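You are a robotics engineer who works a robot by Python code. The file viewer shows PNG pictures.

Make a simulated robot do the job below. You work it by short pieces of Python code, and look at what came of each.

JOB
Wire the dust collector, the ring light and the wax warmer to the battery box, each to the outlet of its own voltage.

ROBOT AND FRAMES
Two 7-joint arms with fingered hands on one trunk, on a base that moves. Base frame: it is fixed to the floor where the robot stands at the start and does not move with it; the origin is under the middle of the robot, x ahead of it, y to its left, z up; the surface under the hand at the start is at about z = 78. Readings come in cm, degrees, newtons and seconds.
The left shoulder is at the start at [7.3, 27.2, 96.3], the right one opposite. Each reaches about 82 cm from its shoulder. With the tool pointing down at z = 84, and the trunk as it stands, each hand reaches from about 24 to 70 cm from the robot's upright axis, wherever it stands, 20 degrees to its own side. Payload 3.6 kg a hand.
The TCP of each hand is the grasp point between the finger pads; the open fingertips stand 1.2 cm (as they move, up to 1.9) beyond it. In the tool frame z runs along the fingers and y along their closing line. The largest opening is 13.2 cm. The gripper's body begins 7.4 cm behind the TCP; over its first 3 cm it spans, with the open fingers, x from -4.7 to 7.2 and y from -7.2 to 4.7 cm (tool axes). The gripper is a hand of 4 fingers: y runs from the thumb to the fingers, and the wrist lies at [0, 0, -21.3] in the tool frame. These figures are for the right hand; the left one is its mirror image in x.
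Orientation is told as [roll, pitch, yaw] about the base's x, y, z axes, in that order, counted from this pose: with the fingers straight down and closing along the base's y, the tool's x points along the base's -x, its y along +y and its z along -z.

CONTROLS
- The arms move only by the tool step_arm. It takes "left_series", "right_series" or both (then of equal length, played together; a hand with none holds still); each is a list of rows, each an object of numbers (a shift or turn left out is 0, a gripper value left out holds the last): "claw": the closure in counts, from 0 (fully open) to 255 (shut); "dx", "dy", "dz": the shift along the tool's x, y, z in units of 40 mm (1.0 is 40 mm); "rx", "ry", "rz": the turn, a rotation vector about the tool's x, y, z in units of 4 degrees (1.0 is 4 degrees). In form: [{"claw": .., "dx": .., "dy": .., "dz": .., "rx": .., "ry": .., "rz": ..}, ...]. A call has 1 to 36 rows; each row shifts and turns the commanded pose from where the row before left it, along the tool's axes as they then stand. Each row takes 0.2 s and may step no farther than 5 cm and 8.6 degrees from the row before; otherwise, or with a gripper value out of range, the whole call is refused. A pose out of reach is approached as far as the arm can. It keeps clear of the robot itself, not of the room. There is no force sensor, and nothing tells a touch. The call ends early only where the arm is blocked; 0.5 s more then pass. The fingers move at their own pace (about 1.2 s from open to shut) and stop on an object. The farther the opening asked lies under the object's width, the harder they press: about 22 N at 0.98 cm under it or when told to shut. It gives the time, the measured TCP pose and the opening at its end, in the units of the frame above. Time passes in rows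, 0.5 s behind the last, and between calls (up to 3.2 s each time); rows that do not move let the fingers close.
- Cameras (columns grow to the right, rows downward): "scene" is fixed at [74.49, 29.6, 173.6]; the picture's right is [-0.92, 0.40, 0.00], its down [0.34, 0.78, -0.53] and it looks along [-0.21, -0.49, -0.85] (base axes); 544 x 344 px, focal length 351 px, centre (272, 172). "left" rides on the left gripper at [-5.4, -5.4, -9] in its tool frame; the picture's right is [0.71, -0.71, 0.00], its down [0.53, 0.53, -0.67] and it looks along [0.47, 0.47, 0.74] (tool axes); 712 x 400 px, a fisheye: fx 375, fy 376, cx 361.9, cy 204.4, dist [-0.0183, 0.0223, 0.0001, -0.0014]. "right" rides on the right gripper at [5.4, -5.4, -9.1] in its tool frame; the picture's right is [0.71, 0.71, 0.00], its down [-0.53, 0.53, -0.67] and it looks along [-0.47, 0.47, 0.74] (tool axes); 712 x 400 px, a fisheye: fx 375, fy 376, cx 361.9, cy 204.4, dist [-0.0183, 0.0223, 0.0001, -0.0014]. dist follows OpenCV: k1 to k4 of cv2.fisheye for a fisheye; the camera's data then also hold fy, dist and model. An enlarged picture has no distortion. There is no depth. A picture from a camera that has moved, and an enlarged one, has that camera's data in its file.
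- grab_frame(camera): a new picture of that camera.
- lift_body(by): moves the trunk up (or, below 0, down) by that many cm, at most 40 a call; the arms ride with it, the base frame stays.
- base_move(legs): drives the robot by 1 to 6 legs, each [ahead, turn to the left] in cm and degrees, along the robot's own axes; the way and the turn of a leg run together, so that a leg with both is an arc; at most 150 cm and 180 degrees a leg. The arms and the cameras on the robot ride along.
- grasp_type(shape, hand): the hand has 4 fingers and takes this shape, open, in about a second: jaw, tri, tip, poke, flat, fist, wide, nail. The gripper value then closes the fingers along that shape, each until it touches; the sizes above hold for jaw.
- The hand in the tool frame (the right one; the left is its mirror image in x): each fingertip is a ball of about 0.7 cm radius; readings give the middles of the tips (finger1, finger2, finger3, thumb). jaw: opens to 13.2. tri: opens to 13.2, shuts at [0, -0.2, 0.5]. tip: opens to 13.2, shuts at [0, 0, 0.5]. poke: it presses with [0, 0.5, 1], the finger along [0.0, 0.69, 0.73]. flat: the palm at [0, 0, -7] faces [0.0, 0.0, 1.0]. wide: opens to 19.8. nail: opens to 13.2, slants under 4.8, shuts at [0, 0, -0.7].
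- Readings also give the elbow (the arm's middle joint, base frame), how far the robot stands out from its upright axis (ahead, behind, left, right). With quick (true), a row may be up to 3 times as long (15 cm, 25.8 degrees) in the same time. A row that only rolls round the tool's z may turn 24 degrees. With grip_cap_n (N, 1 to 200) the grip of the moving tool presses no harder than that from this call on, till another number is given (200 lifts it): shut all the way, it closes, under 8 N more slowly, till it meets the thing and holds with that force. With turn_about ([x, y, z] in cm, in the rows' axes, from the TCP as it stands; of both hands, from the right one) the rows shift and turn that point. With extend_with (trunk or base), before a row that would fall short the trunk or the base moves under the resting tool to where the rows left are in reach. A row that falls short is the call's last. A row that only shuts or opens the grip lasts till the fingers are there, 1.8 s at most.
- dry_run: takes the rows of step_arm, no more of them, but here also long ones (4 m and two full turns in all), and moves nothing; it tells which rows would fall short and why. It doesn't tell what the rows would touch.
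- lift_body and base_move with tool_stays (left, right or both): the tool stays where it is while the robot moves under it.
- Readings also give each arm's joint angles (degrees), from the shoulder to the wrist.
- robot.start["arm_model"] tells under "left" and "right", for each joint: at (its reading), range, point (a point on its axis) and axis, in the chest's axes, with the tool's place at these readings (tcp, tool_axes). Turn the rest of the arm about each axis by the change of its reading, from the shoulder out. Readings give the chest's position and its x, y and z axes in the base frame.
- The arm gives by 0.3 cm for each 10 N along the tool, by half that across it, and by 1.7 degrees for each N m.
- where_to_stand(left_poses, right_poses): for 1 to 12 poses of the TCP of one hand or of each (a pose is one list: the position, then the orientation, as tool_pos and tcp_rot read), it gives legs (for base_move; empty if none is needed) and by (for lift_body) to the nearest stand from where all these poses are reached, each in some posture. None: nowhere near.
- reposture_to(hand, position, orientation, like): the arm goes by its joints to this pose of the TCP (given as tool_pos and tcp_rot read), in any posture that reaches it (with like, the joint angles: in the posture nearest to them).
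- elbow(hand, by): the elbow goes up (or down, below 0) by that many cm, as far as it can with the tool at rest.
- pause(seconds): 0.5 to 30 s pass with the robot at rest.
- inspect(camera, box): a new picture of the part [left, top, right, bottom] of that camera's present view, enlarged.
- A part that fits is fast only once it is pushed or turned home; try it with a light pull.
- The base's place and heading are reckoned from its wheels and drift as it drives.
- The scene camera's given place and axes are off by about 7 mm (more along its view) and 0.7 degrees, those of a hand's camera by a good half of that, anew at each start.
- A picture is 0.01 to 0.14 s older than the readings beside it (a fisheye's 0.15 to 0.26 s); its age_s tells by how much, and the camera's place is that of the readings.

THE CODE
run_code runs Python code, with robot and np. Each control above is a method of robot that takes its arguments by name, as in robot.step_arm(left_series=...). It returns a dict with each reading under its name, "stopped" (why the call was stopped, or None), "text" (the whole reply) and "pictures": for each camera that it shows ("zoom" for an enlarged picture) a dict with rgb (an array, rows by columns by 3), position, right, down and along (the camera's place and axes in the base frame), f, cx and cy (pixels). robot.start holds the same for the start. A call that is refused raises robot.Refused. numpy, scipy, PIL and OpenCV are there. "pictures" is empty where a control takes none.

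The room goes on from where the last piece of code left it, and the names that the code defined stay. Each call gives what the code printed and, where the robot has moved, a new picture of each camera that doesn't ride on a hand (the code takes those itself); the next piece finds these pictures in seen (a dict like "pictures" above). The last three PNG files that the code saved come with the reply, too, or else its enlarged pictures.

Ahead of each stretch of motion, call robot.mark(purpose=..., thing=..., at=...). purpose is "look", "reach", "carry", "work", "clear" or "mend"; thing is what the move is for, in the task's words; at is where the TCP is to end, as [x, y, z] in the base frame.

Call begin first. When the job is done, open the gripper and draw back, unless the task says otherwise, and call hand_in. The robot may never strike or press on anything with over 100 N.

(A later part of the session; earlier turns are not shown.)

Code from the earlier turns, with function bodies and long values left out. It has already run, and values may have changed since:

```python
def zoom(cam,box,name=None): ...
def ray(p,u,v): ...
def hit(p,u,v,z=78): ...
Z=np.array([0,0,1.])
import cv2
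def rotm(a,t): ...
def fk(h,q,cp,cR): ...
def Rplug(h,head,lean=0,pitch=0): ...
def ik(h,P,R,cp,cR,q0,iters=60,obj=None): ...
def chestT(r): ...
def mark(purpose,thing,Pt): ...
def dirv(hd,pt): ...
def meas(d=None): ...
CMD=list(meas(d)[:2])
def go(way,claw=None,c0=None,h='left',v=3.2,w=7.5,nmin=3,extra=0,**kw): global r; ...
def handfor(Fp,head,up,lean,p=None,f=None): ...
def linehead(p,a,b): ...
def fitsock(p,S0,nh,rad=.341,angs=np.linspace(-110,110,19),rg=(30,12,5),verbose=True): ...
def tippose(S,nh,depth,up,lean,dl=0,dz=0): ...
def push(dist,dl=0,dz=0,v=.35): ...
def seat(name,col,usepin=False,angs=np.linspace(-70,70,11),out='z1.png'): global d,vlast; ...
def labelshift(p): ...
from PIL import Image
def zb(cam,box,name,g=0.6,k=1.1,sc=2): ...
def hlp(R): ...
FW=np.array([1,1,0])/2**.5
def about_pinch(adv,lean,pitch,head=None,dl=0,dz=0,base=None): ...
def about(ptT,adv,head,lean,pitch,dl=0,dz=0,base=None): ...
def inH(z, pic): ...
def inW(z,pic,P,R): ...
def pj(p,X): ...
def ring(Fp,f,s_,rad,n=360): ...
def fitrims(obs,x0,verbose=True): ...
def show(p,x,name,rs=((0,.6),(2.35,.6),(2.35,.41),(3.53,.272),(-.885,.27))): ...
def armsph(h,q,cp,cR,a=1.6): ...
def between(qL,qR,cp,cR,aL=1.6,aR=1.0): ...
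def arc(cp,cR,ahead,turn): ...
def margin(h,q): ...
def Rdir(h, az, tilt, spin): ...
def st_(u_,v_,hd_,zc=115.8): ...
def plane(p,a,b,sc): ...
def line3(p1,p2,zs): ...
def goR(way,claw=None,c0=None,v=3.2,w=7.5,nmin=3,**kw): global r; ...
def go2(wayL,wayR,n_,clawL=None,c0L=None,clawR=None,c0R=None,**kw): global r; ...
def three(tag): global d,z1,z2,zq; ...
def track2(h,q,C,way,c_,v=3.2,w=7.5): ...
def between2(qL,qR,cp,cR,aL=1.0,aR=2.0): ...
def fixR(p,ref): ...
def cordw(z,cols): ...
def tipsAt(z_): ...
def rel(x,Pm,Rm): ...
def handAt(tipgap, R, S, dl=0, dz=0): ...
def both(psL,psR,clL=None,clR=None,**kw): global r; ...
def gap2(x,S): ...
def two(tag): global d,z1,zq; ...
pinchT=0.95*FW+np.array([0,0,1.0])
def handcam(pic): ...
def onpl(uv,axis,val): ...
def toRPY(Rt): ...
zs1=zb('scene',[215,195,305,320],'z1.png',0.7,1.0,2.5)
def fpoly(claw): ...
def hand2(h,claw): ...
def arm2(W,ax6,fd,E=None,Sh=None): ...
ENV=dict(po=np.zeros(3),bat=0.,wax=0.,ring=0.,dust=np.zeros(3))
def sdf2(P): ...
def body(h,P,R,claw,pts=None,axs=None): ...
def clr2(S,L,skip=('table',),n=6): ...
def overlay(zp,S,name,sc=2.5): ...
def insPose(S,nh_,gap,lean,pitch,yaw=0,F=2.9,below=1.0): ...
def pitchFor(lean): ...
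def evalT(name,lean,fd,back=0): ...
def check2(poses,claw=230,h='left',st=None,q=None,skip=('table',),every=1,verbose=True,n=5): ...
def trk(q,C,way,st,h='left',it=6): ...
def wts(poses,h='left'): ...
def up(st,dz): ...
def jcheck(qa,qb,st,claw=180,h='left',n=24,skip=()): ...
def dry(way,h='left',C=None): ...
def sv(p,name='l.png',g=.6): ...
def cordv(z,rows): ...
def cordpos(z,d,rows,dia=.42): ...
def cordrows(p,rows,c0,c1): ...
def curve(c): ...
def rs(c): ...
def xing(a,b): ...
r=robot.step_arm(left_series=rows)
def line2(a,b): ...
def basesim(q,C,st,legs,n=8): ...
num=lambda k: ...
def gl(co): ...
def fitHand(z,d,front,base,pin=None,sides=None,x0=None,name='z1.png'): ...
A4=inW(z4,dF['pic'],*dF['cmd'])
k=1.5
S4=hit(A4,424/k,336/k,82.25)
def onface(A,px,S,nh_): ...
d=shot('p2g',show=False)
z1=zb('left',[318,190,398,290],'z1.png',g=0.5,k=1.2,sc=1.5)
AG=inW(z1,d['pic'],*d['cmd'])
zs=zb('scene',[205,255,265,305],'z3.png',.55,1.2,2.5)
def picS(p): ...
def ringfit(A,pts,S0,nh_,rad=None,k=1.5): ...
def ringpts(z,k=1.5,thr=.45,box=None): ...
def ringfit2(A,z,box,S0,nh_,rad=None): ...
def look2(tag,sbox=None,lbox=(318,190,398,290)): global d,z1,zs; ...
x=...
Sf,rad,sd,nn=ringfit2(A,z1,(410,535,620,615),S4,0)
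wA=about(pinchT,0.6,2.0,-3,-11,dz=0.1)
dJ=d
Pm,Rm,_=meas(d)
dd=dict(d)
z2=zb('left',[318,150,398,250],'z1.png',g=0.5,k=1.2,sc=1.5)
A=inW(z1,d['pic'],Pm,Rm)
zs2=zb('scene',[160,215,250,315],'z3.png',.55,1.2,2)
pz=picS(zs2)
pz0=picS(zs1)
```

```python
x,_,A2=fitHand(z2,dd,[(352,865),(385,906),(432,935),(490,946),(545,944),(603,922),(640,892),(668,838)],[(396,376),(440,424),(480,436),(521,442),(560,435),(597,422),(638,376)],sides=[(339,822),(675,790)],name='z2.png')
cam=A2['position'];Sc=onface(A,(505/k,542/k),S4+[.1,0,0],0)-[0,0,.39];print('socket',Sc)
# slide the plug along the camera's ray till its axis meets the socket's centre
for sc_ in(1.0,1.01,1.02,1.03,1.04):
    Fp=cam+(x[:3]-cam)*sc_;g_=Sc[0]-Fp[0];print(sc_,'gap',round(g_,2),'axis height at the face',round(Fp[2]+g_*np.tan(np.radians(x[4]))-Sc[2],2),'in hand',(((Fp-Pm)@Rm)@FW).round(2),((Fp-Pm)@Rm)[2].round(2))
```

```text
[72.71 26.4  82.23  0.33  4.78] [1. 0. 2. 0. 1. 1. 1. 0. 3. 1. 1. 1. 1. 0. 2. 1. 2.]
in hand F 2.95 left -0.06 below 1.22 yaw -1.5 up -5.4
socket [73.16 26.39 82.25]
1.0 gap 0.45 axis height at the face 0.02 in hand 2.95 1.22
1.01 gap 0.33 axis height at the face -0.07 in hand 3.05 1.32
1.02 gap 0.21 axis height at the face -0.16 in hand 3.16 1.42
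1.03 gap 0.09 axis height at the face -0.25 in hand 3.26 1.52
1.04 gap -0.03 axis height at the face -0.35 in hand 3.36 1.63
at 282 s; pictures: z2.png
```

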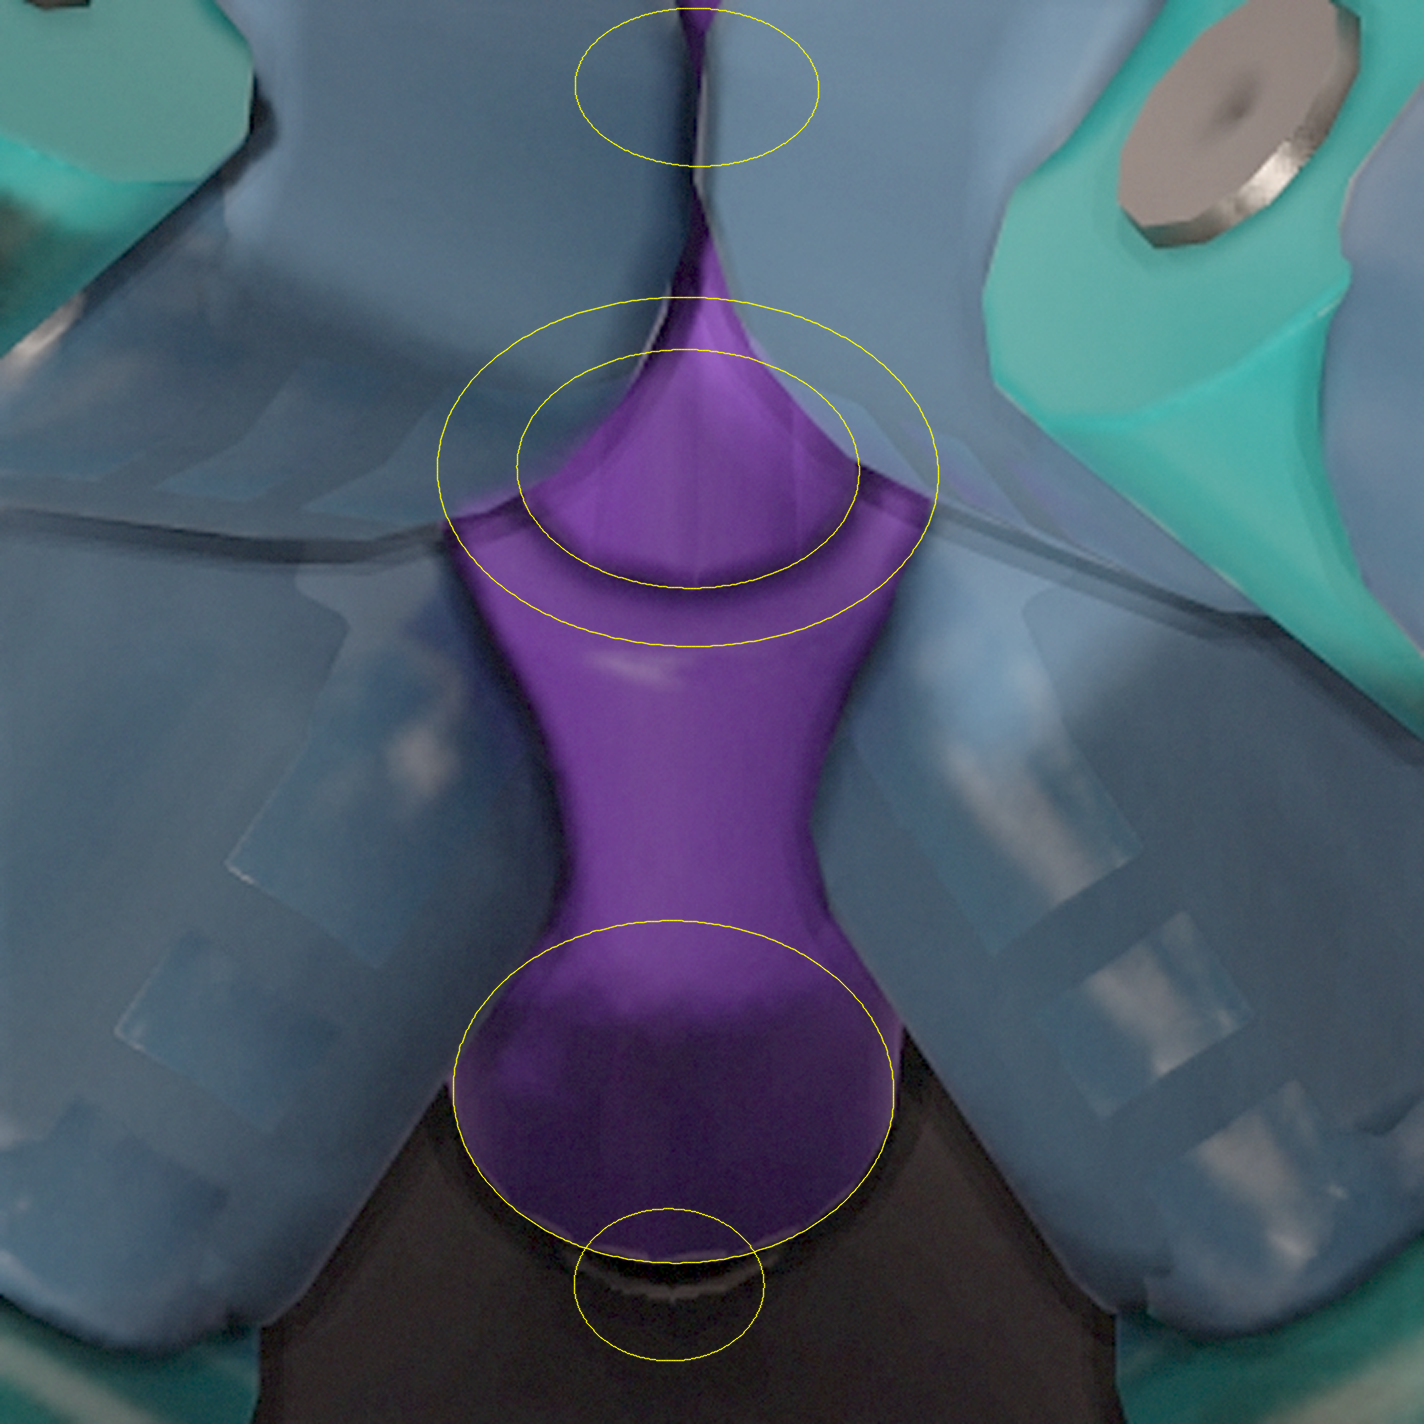

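```python
P0=CMD[0].copy();R0_=CMD[1]
go([(P0+[.05,-.03,.2],R0_),(P0+[.4,-.05,.28],R0_)],v=0.14,w=1.5)
look2('p2k',(160,215,250,315))
```

```text
t 283.7 stopped None P [70.12 26.39 83.18] head 1.6 nose-up 10.4 up [-0.18 -0.06  0.98] w 1.44 q [45.3, 44.7, -67.6, 62.3, 61.3, -56.9, -2.0] elbow [ 44.3  37.7 118.2]
  cmd [70.51 26.11 83.48] read-cmd [[-0.39, 0.27, -0.3], [-0.43, 0.23, 0.03]] rot [-0.18  0.54  0.1 ]
  cam-cmd [-0.32  0.2  -0.23]
[[-0.95, -0.01, 0.29], [0.0, 1.26, 0.48], [1.31, -0.05, 0.51], [0.01, -1.0, 0.28]]
at 284 s; pictures: scene, z1.png, z3.png
```

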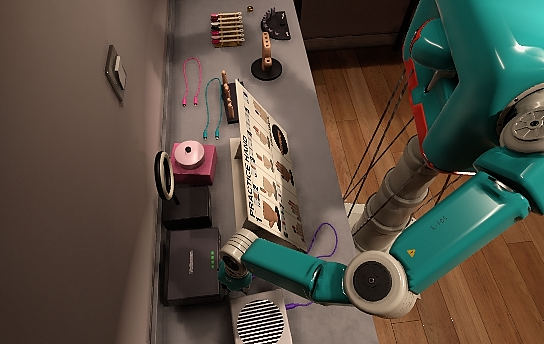

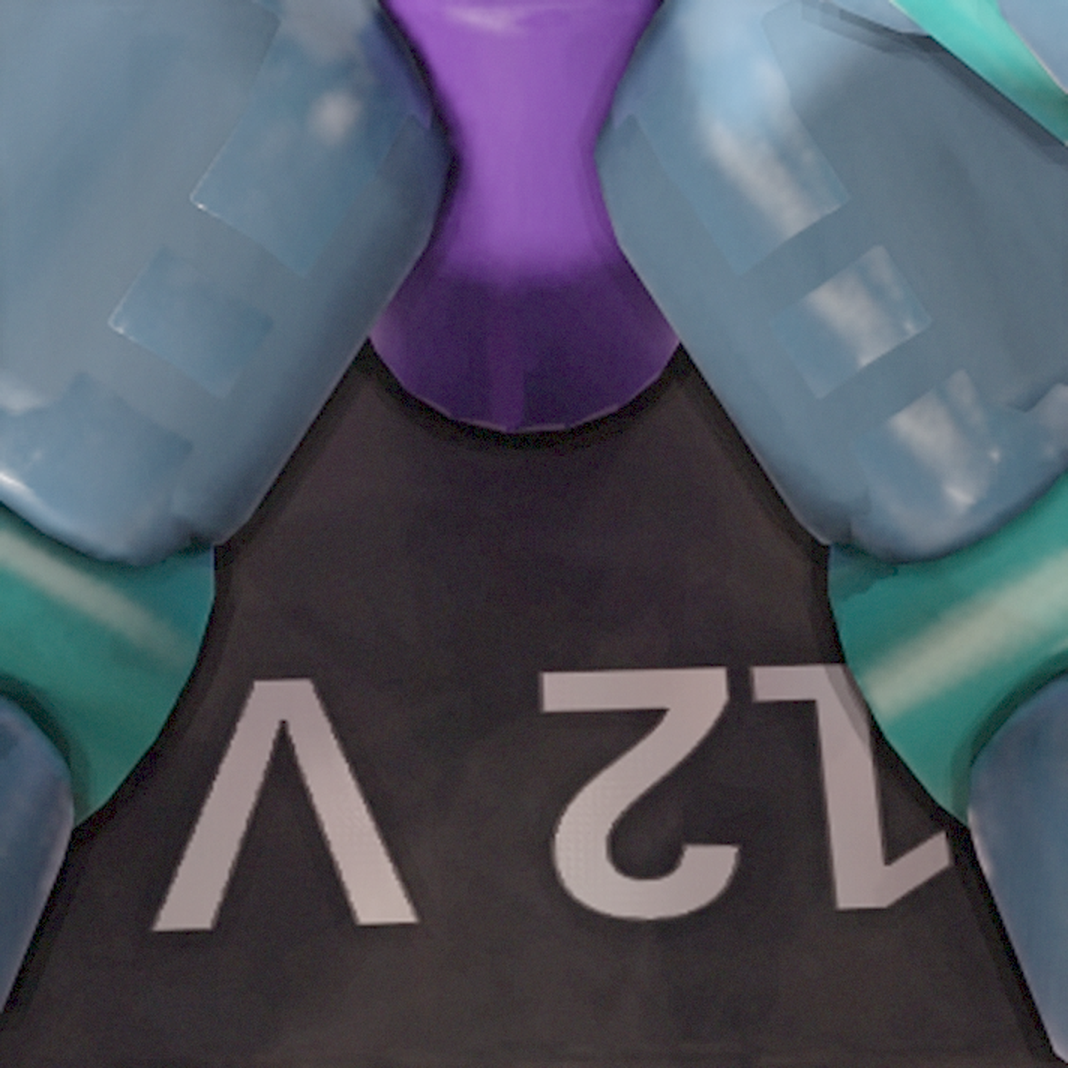

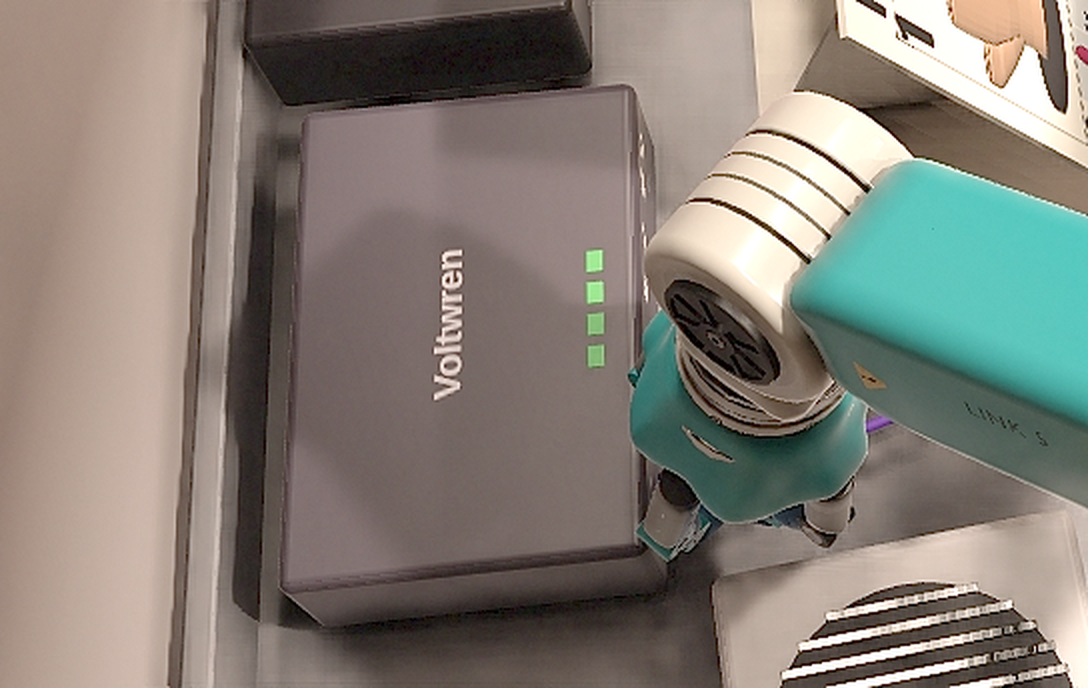

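```python
def gapLabel(d,rim,base,S,nh_,lab=1.53,k=1.5):
    Pm,Rm,_=meas(d);A=inW(d['z'],d['pic'],Pm,Rm)
    a=onface(A,(rim[0]/k,rim[1]/k),S,nh_);b=onface(A,(base[0]/k,base[1]/k),S,nh_);dd=ray(A,rim[0]/k,rim[1]/k);tn=-dd[2]/(dd@dirv(nh_,0))
    g=((b[2]-a[2])-(lab-.6))/tn;print('rim-label %.3f tan %.2f gap %.2f'%(b[2]-a[2],tn,g),'label z',b[2].round(2),'hand',Pm.round(2));return g
dK=d
print('label above socket',onface(A4,(438/k,581/k),S4,0)[2]-S4[2],onface(AG,(497/k,1044/k),S4,0)[2]-82.32)
gapLabel(dJ,(505,513),(510,817),S4+[.1,0,0],0);gapLabel(dK,(530,432),(541,673),S4+[.25,0,0],0)
z2=zb('left',[318,150,398,250],'z1.png',g=0.5,k=1.2,sc=1.5)
Pm,Rm,_=meas(d);q=np.array(r['left_joint angles']);_,_,pts,axs=fk('left',q,*chestT(r));ENV['bat']=.25;print(clr2(*body('left',Pm,Rm,232,pts,axs)))
```

```text
label above socket 1.532412731115116 1.533614052717283
rim-label 1.226 tan 0.63 gap 0.47 label z 84.23 hand [69.93 26.33 83.17]
rim-label 1.008 tan 0.66 gap 0.12 label z 83.84 hand [70.13 26.35 83.32]
[(0.38, 'dust', 'knuck'), (0.56, 'bat', 'fing'), (0.61, 'dust', 'fing'), (0.71, 'bat', 'knuck'), (1.73, 'poster', 'wrist'), (4.66, 'poster', 'palm')]
at 284 s; pictures: z1.png
```

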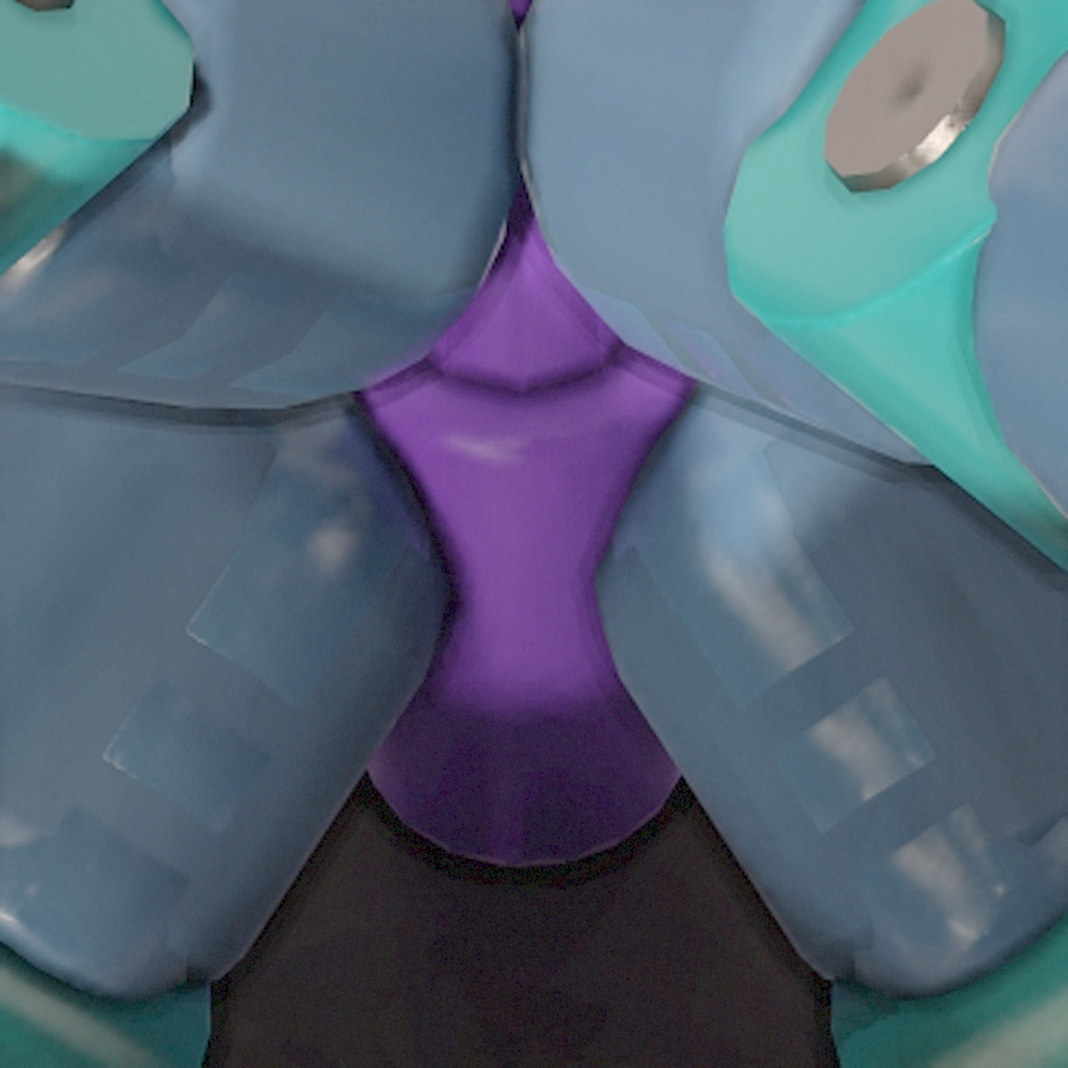

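```python
P0=CMD[0].copy();R0_=CMD[1]
go([(P0+[.32,-.03,-.03],R0_)],v=0.12,w=1.5)
look2('p2l',(160,215,250,315))
```

```text
t 285.2 stopped None P [70.41 26.31 83.23] head 1.5 nose-up 10.6 up [-0.18 -0.06  0.98] w 1.16 q [45.5, 44.3, -67.5, 61.3, 61.4, -56.6, -2.6] elbow [ 44.3  37.6 117.8]
  cmd [70.83 26.08 83.45] read-cmd [[-0.42, 0.23, -0.22], [-0.43, 0.32, 0.06]] rot [-0.18  0.35  0.02]
  cam-cmd [-0.4   0.2  -0.24]
[[-1.0, -0.02, 0.4], [0.03, 1.32, 0.66], [1.37, -0.03, 0.61], [0.0, -1.03, 0.56]]
at 285 s; pictures: scene, z1.png, z3.png
```

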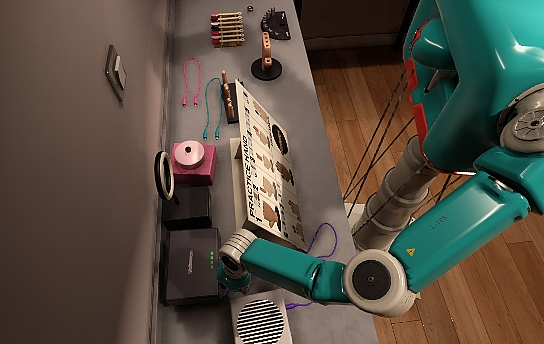

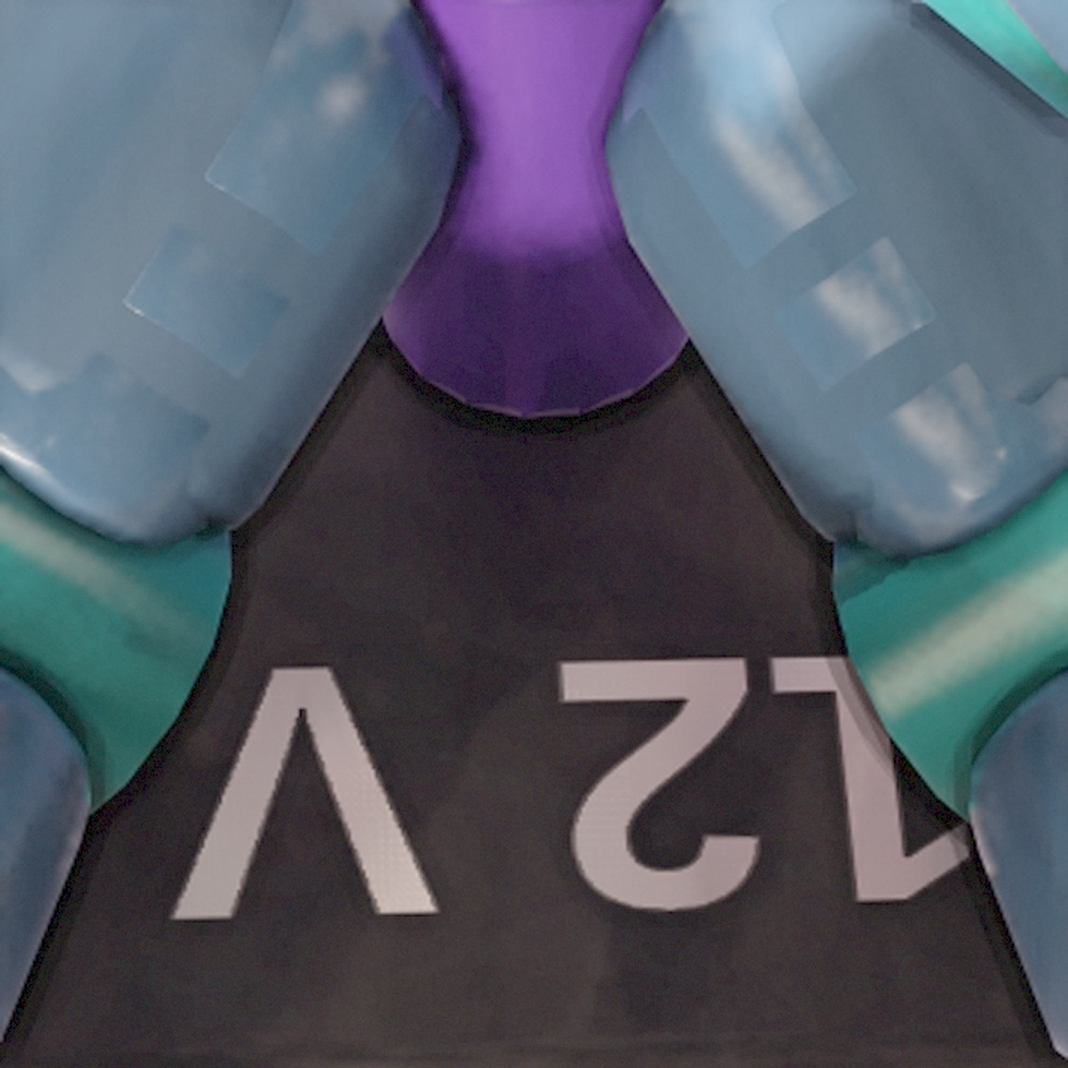

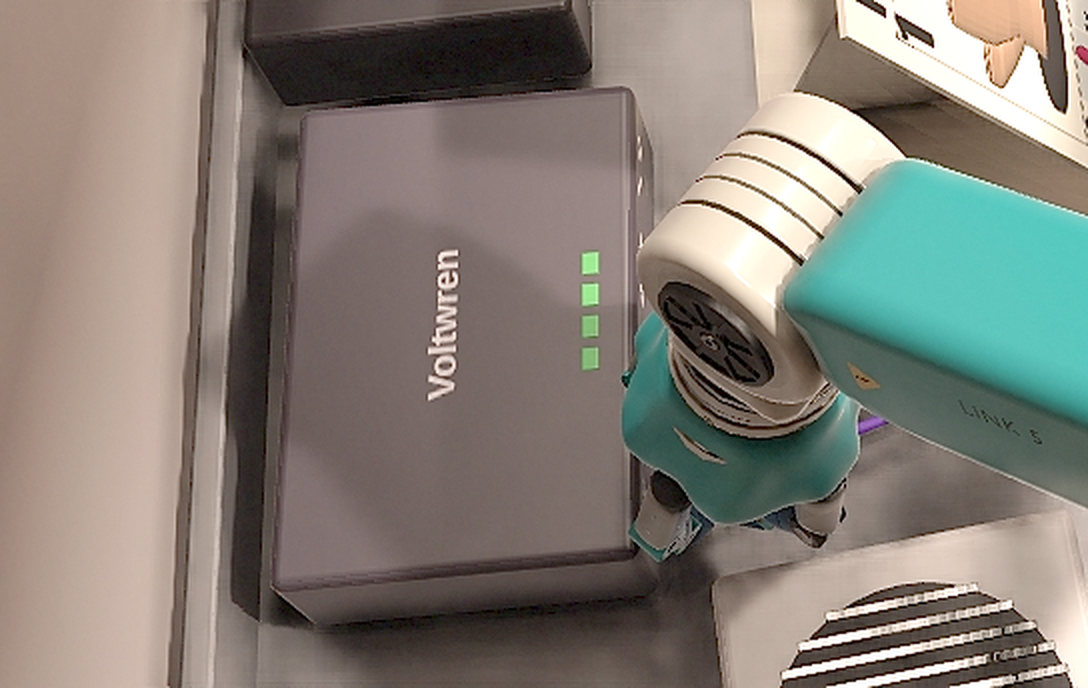

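```python
dL=d;gapLabel(dL,(540,416),(560,662),S4+[.6,0,0],0)
P0=CMD[0].copy();R0_=CMD[1]
go([(P0+[-1.25,.3,-.33],R0_)],v=0.3)
look2('p2m',(160,215,250,315))
```

```text
rim-label 1.039 tan 0.66 gap 0.16 label z 83.77 hand [70.41 26.33 83.32]
t 287.0 stopped None P [69.75 26.34 82.95] head 1.4 nose-up 10.8 up [-0.19 -0.05  0.98] w 1.28 q [44.2, 45.8, -67.6, 64.7, 60.0, -56.4, -0.4] elbow [ 43.8  38.6 118.2]
  cmd [69.58 26.38 83.12] read-cmd [[0.18, -0.04, -0.17], [-0.1, 0.06, 0.05]] rot [-0.24  0.16 -0.06]
  cam-cmd [-0.03 -0.02 -0.01]
[[-1.11, 0.0, 0.55], [-0.06, 1.34, 0.63], [1.31, 0.03, 0.54], [0.02, -1.32, 0.44]]
at 287 s; pictures: scene, z1.png, z3.png
```

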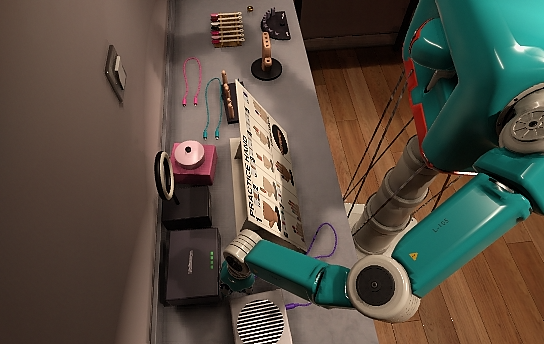

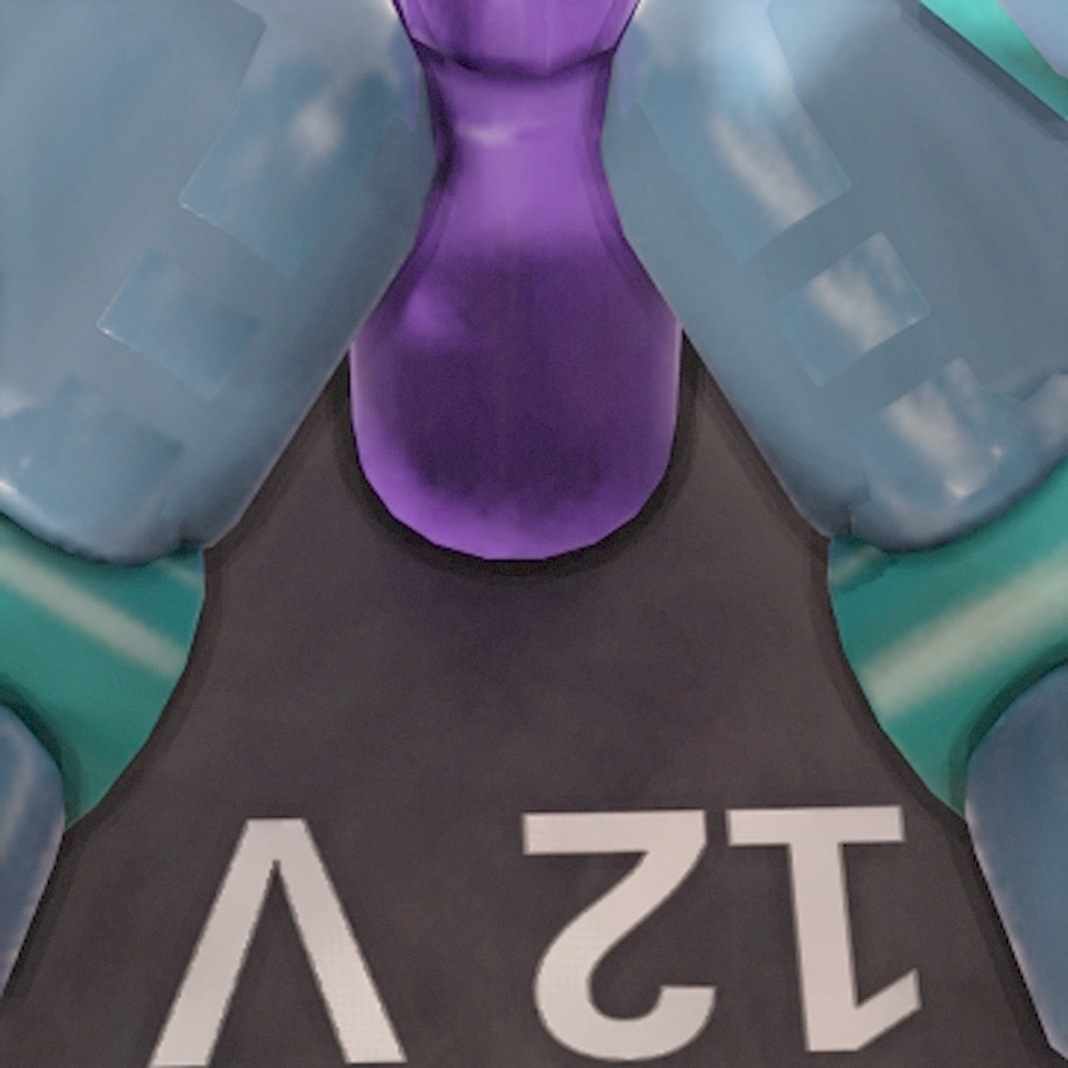

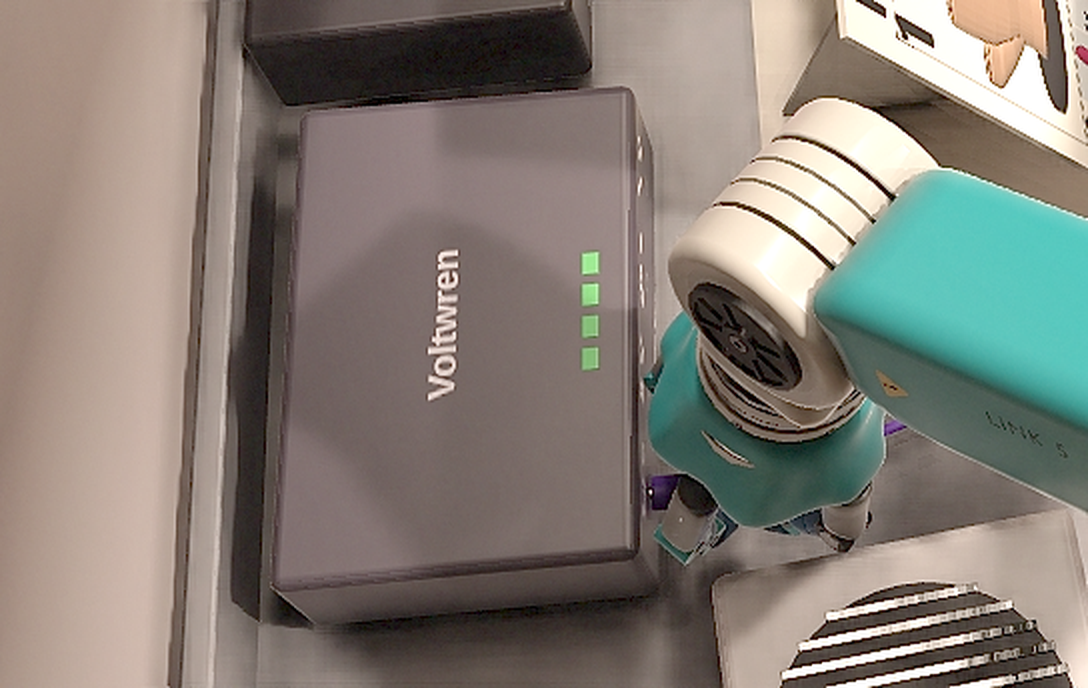

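```python
dM=d;gapLabel(dM,(520,560),(524,815),S4+[.6,0,0],0)
def zbig(box,name,g=.55,sc=4,crop=None):
    z=zoom('scene',box);im=np.clip((z['rgb']/255.)**g*255*1.2,0,255).astype(np.uint8);h_,w_=im.shape[:2]
    c=crop or (w_//2-110,h_//2-80,w_//2+110,h_//2+80)
    Image.fromarray(im[c[1]:c[3],c[0]:c[2]]).resize(((c[2]-c[0])*sc,(c[3]-c[1])*sc),Image.BICUBIC).save(name);return z
za=zbig([210,277,240,296],'z1.png');zc_=zbig([272,296,302,315],'z2.png',g=.9);print(za['f'])
```

```text
rim-label 1.086 tan 0.61 gap 0.26 label z 83.71 hand [69.59 26.38 83.08]
5618.9
at 287 s; pictures: z1.png, z2.png
```

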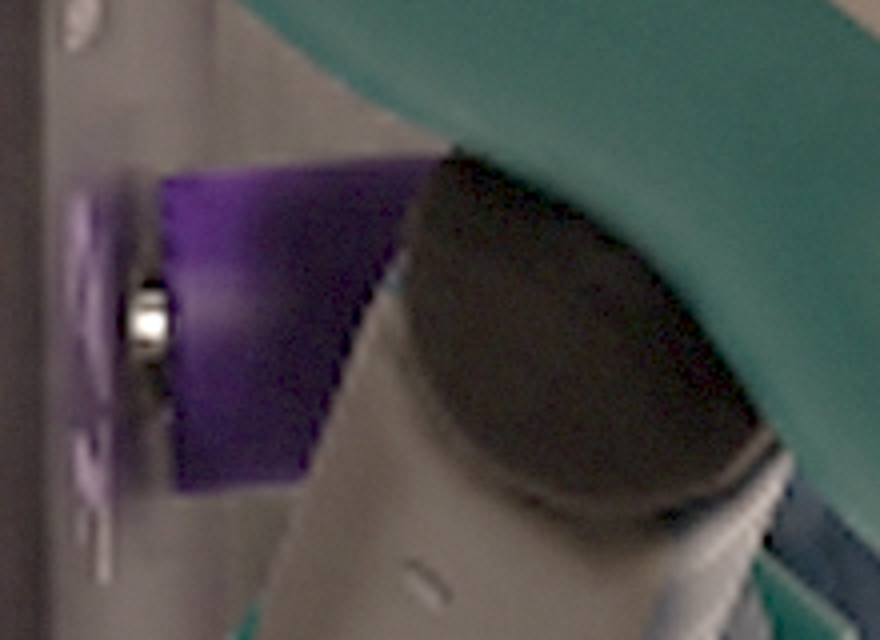

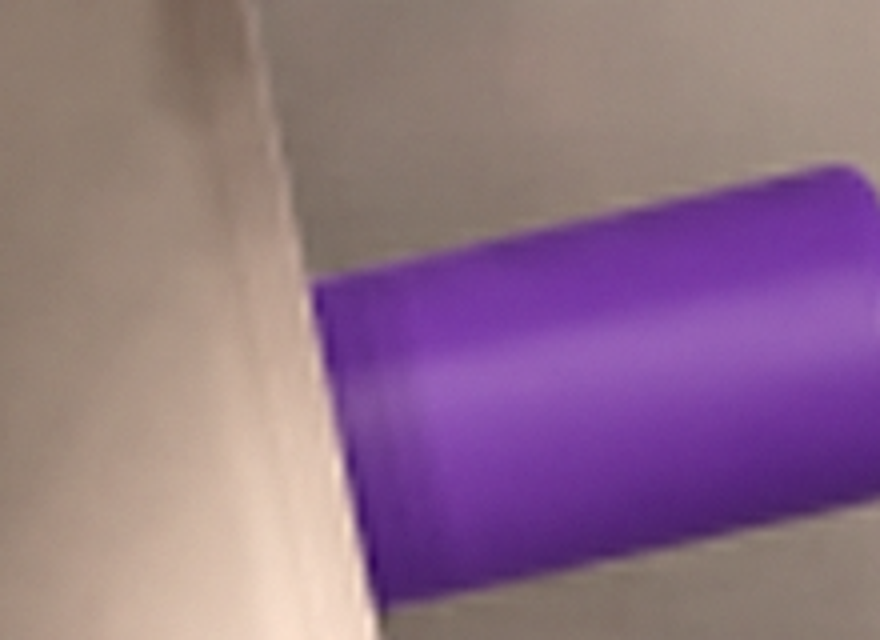

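```python
zs3=zb('scene',[160,215,250,315],'z3.png',.55,1.2,2);pz=picS(zs3)
def boxmove(za,zb_,poly):
    """rigid motion of a flat top between two like scene zooms"""
    g0=cv2.cvtColor(za['rgb'],cv2.COLOR_RGB2GRAY);g1=cv2.cvtColor(zb_['rgb'],cv2.COLOR_RGB2GRAY);pz=picS(za);out=[]
    for (x0,y0,x1,y1) in poly:
        T=g0[y0:y1,x0:x1];M=cv2.matchTemplate(g1[max(y0-25,0):y1+25,max(x0-55,0):x1+25],T,cv2.TM_CCOEFF_NORMED);j,i=np.unravel_index(M.argmax(),M.shape)
        sub=lambda a,b,c:.5*(a-c)/(a-2*b+c)
        dx=i+sub(*M[j,i-1:i+2])-min(55,x0);dy=j+sub(*M[j-1:j+2,i])-min(25,y0);c=np.array([(x0+x1)/2,(y0+y1)/2])
        out.append((hit(pz,*c,85.55),hit(pz,c[0]+dx,c[1]+dy,85.55),M.max()))
    Pa=np.array([o[0][:2] for o in out]);Pb=np.array([o[1][:2] for o in out]);a=Pa-Pa.mean(0);b=Pb-Pb.mean(0)
    th=np.arctan2((a[:,0]*b[:,1]-a[:,1]*b[:,0]).sum(),(a*b).sum());Rr=rotm(Z,th)[:2,:2];t=Pb.mean(0)-Rr@Pa.mean(0)
    print('moves',(Pb-Pa).round(2).tolist(),[round(float(o[2]),2) for o in out],'turn',np.degrees(th).round(2),'centre',np.linalg.solve(np.eye(2)-Rr,t).round(1));return Rr,t
BT=[(214,120,238,150),(214,172,238,204),(290,120,308,186),(300,36,326,56),(143,48,165,68)]
Rr,t=boxmove(zs2,zs3,BT)
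for p_ in((274,588),(637,555),(628,87),(301,114)): print(hit(pz,p_[0]/2,p_[1]/2,85.5).round(2))
print('backsplash foot',hit(pz,262/2,600/2,78.9).round(2),hit(pz,272/2,200/2,78.9).round(2),'top',hit(pz,208/2,600/2,87).round(2))
```

```text
moves [[0.23, -0.01], [0.3, -0.01], [0.25, 0.11], [0.08, 0.14], [0.08, -0.05]] [0.97, 0.94, 0.91, 0.96, 0.94] turn -1.03 centre [80.9  6.5]
[86.25 29.34 85.5 ]
[73.48 29.59 85.5 ]
[73.34 11.65 85.5 ]
[86.12 11.41 85.5 ]
backsplash foot [88.44 28.15 78.9 ] [88.89 12.19 78.9 ] top [88.11 29.86 87.  ]
at 287 s; pictures: z3.png
```

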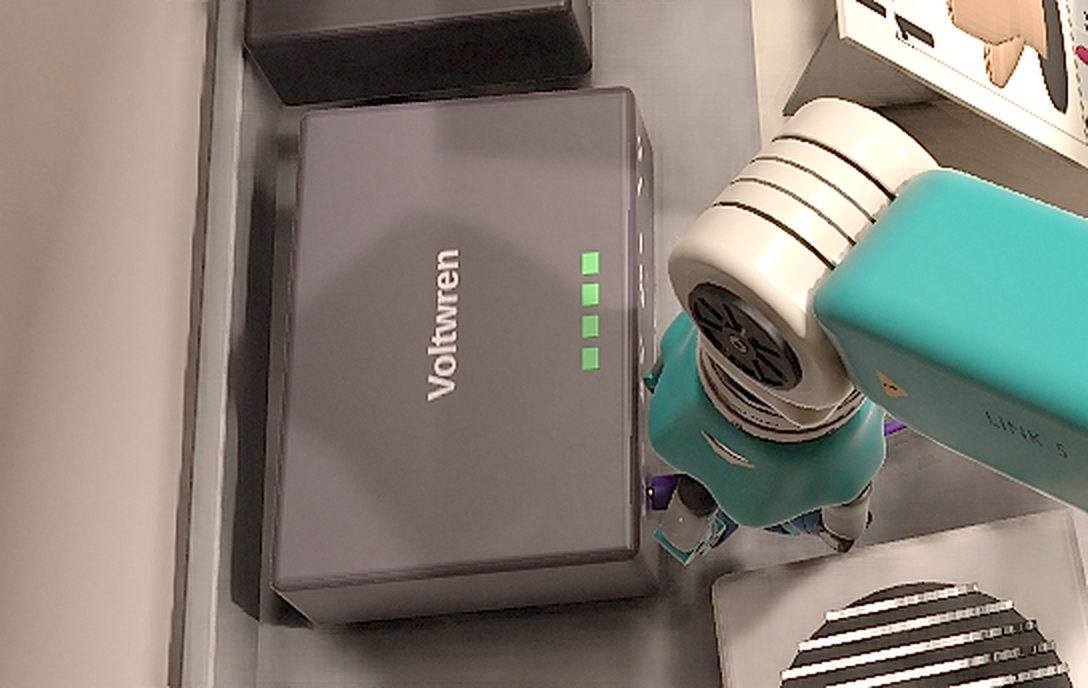

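```python
tipT=.93*FW+np.array([0,0,.55])
CoR=np.array([80.9,6.5,0]);T0=CMD[0]+CMD[1]@tipT;print('tips now',T0)
T1=T0+[-.1,0,-.5]
def pushPose(th,lean,pitch,extra=np.zeros(3),h0=-1.0):
    T=rotm(Z,np.radians(th))@(T1-CoR)+CoR+extra;R=Rplug('left',h0+th,lean,pitch);return T-R@tipT,R
def clrBat(P,R,claw,th):
    q,e=ik('left',P,R,*chestT(r),r['left_joint angles']);_,_,pts,axs=fk('left',q,*chestT(r));B_,L_=body('left',P,R,claw,pts,axs)
    Q=(B_[:,:3]-CoR)@rotm(Z,np.radians(th-1.4))+CoR;ENV['bat']=0
    return 'bat',round(float((sdf2(Q)['bat']-B_[:,3]).min()),2),clr2(B_,L_,('table','bat'),3)
for th,lean,pitch,cl in((0,-6,-7,215),(0,-6,-7,236),(0,-8,-6,236),(-2,-9,-7,236),(-4,-12,-8,236),(-5.6,-14,-9,236),(-5.6,-14,-9,210),(-5.6,-12,-8,210)):
    print(th,lean,pitch,cl,clrBat(*pushPose(th,lean,pitch,np.array([.25,0,0])*(th<0)),cl,th))
```

```text
tips now [70.59 26.44 82.76]
0 -6 -7 215 ('bat', 0.55, [(0.03, 'dust', 'knuck'), (0.26, 'dust', 'fing'), (1.31, 'poster', 'wrist')])
0 -6 -7 236 ('bat', 0.77, [(0.27, 'dust', 'knuck'), (0.48, 'dust', 'fing'), (1.31, 'poster', 'wrist')])
0 -8 -6 236 ('bat', 0.7, [(0.42, 'dust', 'knuck'), (0.65, 'dust', 'fing'), (0.94, 'poster', 'wrist')])
-2 -9 -7 236 ('bat', 0.51, [(0.11, 'dust', 'knuck'), (0.31, 'dust', 'fing'), (1.21, 'poster', 'wrist')])
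-4 -12 -8 236 ('bat', 0.55, [(0.06, 'dust', 'knuck'), (0.12, 'dust', 'fing'), (0.65, 'poster', 'wrist')])
-5.6 -14 -9 236 ('bat', 0.61, [(-0.05, 'dust', 'fing'), (-0.05, 'dust', 'knuck'), (0.41, 'poster', 'wrist')])
-5.6 -14 -9 210 ('bat', 0.35, [(-0.31, 'dust', 'fing'), (0.01, 'dust', 'knuck'), (0.41, 'poster', 'wrist')])
-5.6 -12 -8 210 ('bat', 0.3, [(-0.39, 'dust', 'fing'), (-0.04, 'dust', 'knuck'), (1.27, 'poster', 'wrist')])
at 287 s; pictures: none, as the robot has not moved
```

```python
def pushPose(th,lean,pitch,extra=np.zeros(3),hd=0.,fol=.8):
    T=rotm(Z,np.radians(th))@(T1-CoR)+CoR;T[1]=T1[1]+fol*(T[1]-T1[1]);R=Rplug('left',hd,lean,pitch);return T+extra-R@tipT,R
for th,lean,pitch,hd,cl in((0,-6,-6,1,218),(0,-6,-6,1,236),(-2,-8,-6,1,236),(-4,-10,-7,1,236),(-5.6,-11,-8,1,236),(-5.6,-11,-8,1,212),(-5.6,-12,-8,2,236)):
    print(th,lean,pitch,cl,clrBat(*pushPose(th,lean,pitch,np.array([.25,0,.05])*(th<0),hd),cl,th))
```

```text
0 -6 -6 218 ('bat', 0.4, [(0.21, 'dust', 'knuck'), (0.45, 'dust', 'fing'), (1.56, 'poster', 'wrist')])
0 -6 -6 236 ('bat', 0.6, [(0.4, 'dust', 'knuck'), (0.64, 'dust', 'fing'), (1.56, 'poster', 'wrist')])
-2 -8 -6 236 ('bat', 0.24, [(0.37, 'dust', 'knuck'), (0.61, 'dust', 'fing'), (1.77, 'poster', 'wrist')])
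-4 -10 -7 236 ('bat', 0.19, [(0.31, 'dust', 'knuck'), (0.53, 'dust', 'fing'), (1.41, 'poster', 'wrist')])
-5.6 -11 -8 236 ('bat', 0.15, [(0.23, 'dust', 'knuck'), (0.42, 'dust', 'fing'), (1.35, 'poster', 'wrist')])
-5.6 -11 -8 212 ('bat', -0.13, [(0.09, 'dust', 'knuck'), (0.23, 'dust', 'fing'), (1.35, 'poster', 'wrist')])
-5.6 -12 -8 236 ('bat', 0.09, [(0.35, 'dust', 'knuck'), (0.56, 'dust', 'fing'), (1.1, 'poster', 'wrist')])
at 287 s; pictures: none, as the robot has not moved
```

```python
wA=pushPose(0,-6,-6,hd=.5)
mark('mend','purple plug (press it home, 0.2 cm short)',pushPose(-5.6,-11,-9,np.array([.8,0,.2]))[0])
go([wA],claw=216,v=.15,w=1.5)
go([wA],claw=240,c0=240,nmin=3,grip_cap_n=10)
look2('p2n',None,(318,160,398,260))
za=zbig([210,277,240,296],'z2.png')
```

```text
t 288.6 stopped None P [69.6  26.44 82.47] head 0.2 nose-up 6.3 up [-0.11 -0.1   0.99] w 2.1 q [46.7, 41.9, -68.6, 57.9, 62.7, -61.0, -5.2] elbow [ 45.1  36.2 117.8]
  cmd [69.51 26.38 82.71] read-cmd [[0.09, 0.06, -0.24], [-0.06, -0.01, 0.02]] rot [ 0.02 -0.31  0.24]
t 289.9 stopped None P [69.5  26.54 82.46] head -0.0 nose-up 6.0 up [-0.1  -0.1   0.99] w 1.21 q [46.7, 42.0, -68.6, 57.9, 62.9, -61.0, -5.4] elbow [ 45.1  36.2 117.8]
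  cmd [69.51 26.38 82.71] read-cmd [[-0.01, 0.16, -0.25], [-0.08, 0.08, 0.04]] rot [-0.09 -0.13  0.13]
  cam-cmd [ 0.06  0.03 -0.17]
[[-0.82, 0.03, 0.48], [-0.02, 0.88, 0.3], [1.08, -0.01, 0.32], [-0.05, -0.76, 0.32]]
at 290 s; pictures: scene, z1.png, z2.png
```

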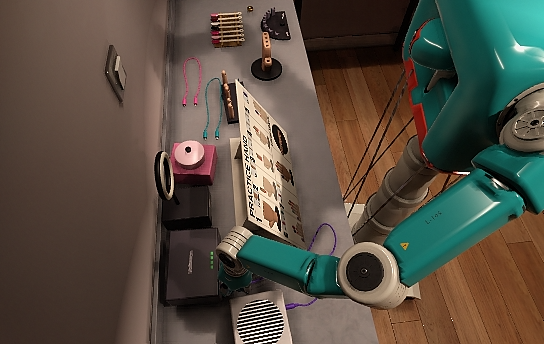

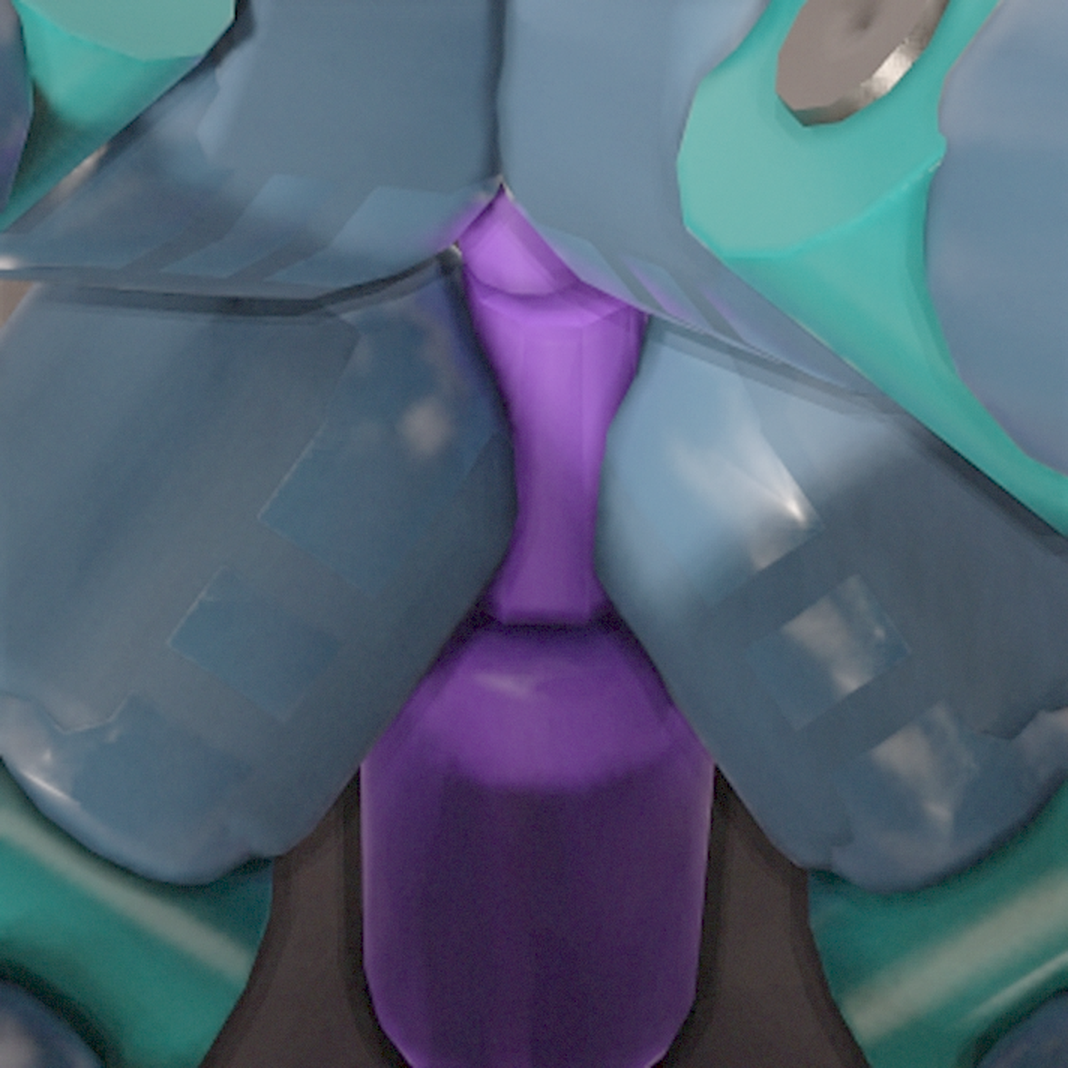

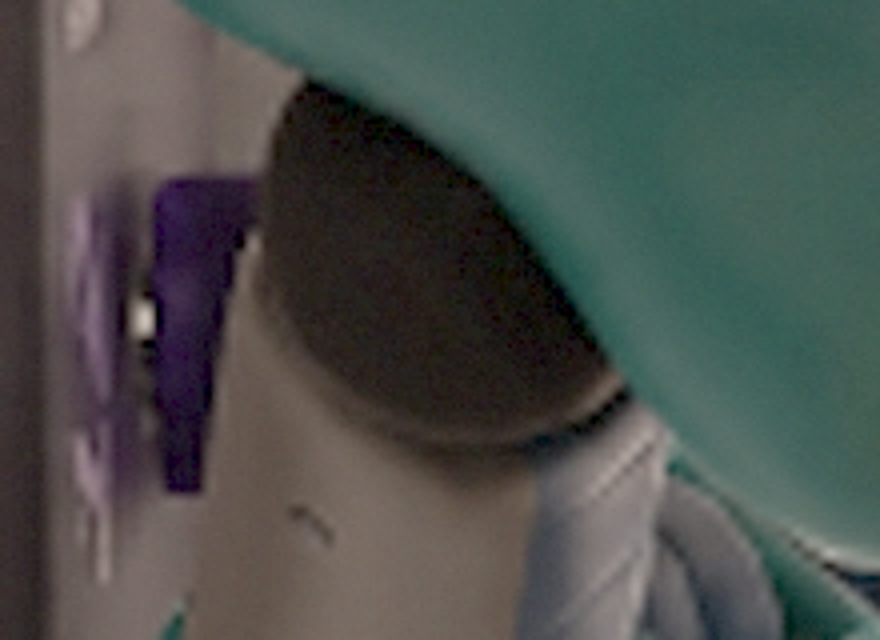

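```python
wA=pushPose(-2,-8,-7,np.array([.45,-.05,.17]),hd=0)
go([wA],v=.2,w=1.5)
look2('p2o',(160,215,250,315),(318,200,398,300))
za=zbig([208,277,238,296],'z2.png')
Rr,t=boxmove(zs3,zs,[(210,120,234,150),(210,172,234,204),(286,122,304,188),(298,36,324,56),(143,48,165,68)])
```

```text
t 291.9 stopped None P [70.12 26.69 82.57] head -1.0 nose-up 6.3 up [-0.11 -0.14  0.98] w 1.04 q [47.7, 40.5, -69.2, 55.2, 62.0, -61.4, -6.5] elbow [ 45.2  35.2 117.7]
  cmd [70.65 26.61 82.86] read-cmd [[-0.53, 0.08, -0.29], [-0.53, 0.05, -0.17]] rot [-0.2   0.58 -0.03]
  cam-cmd [-0.51  0.19 -0.17]
[[-0.8, -0.07, 0.38], [-0.02, 0.88, 0.3], [1.17, 0.09, 0.53], [-0.03, -0.79, 0.43]]
moves [[0.26, -0.03], [0.37, -0.04], [0.3, 0.14], [0.05, 0.17], [0.05, -0.16]] [0.88, 0.97, 0.86, 0.94, 0.92] turn -1.64 centre [79.7  9.9]
at 292 s; pictures: scene, z1.png, z3.png, z2.png
```

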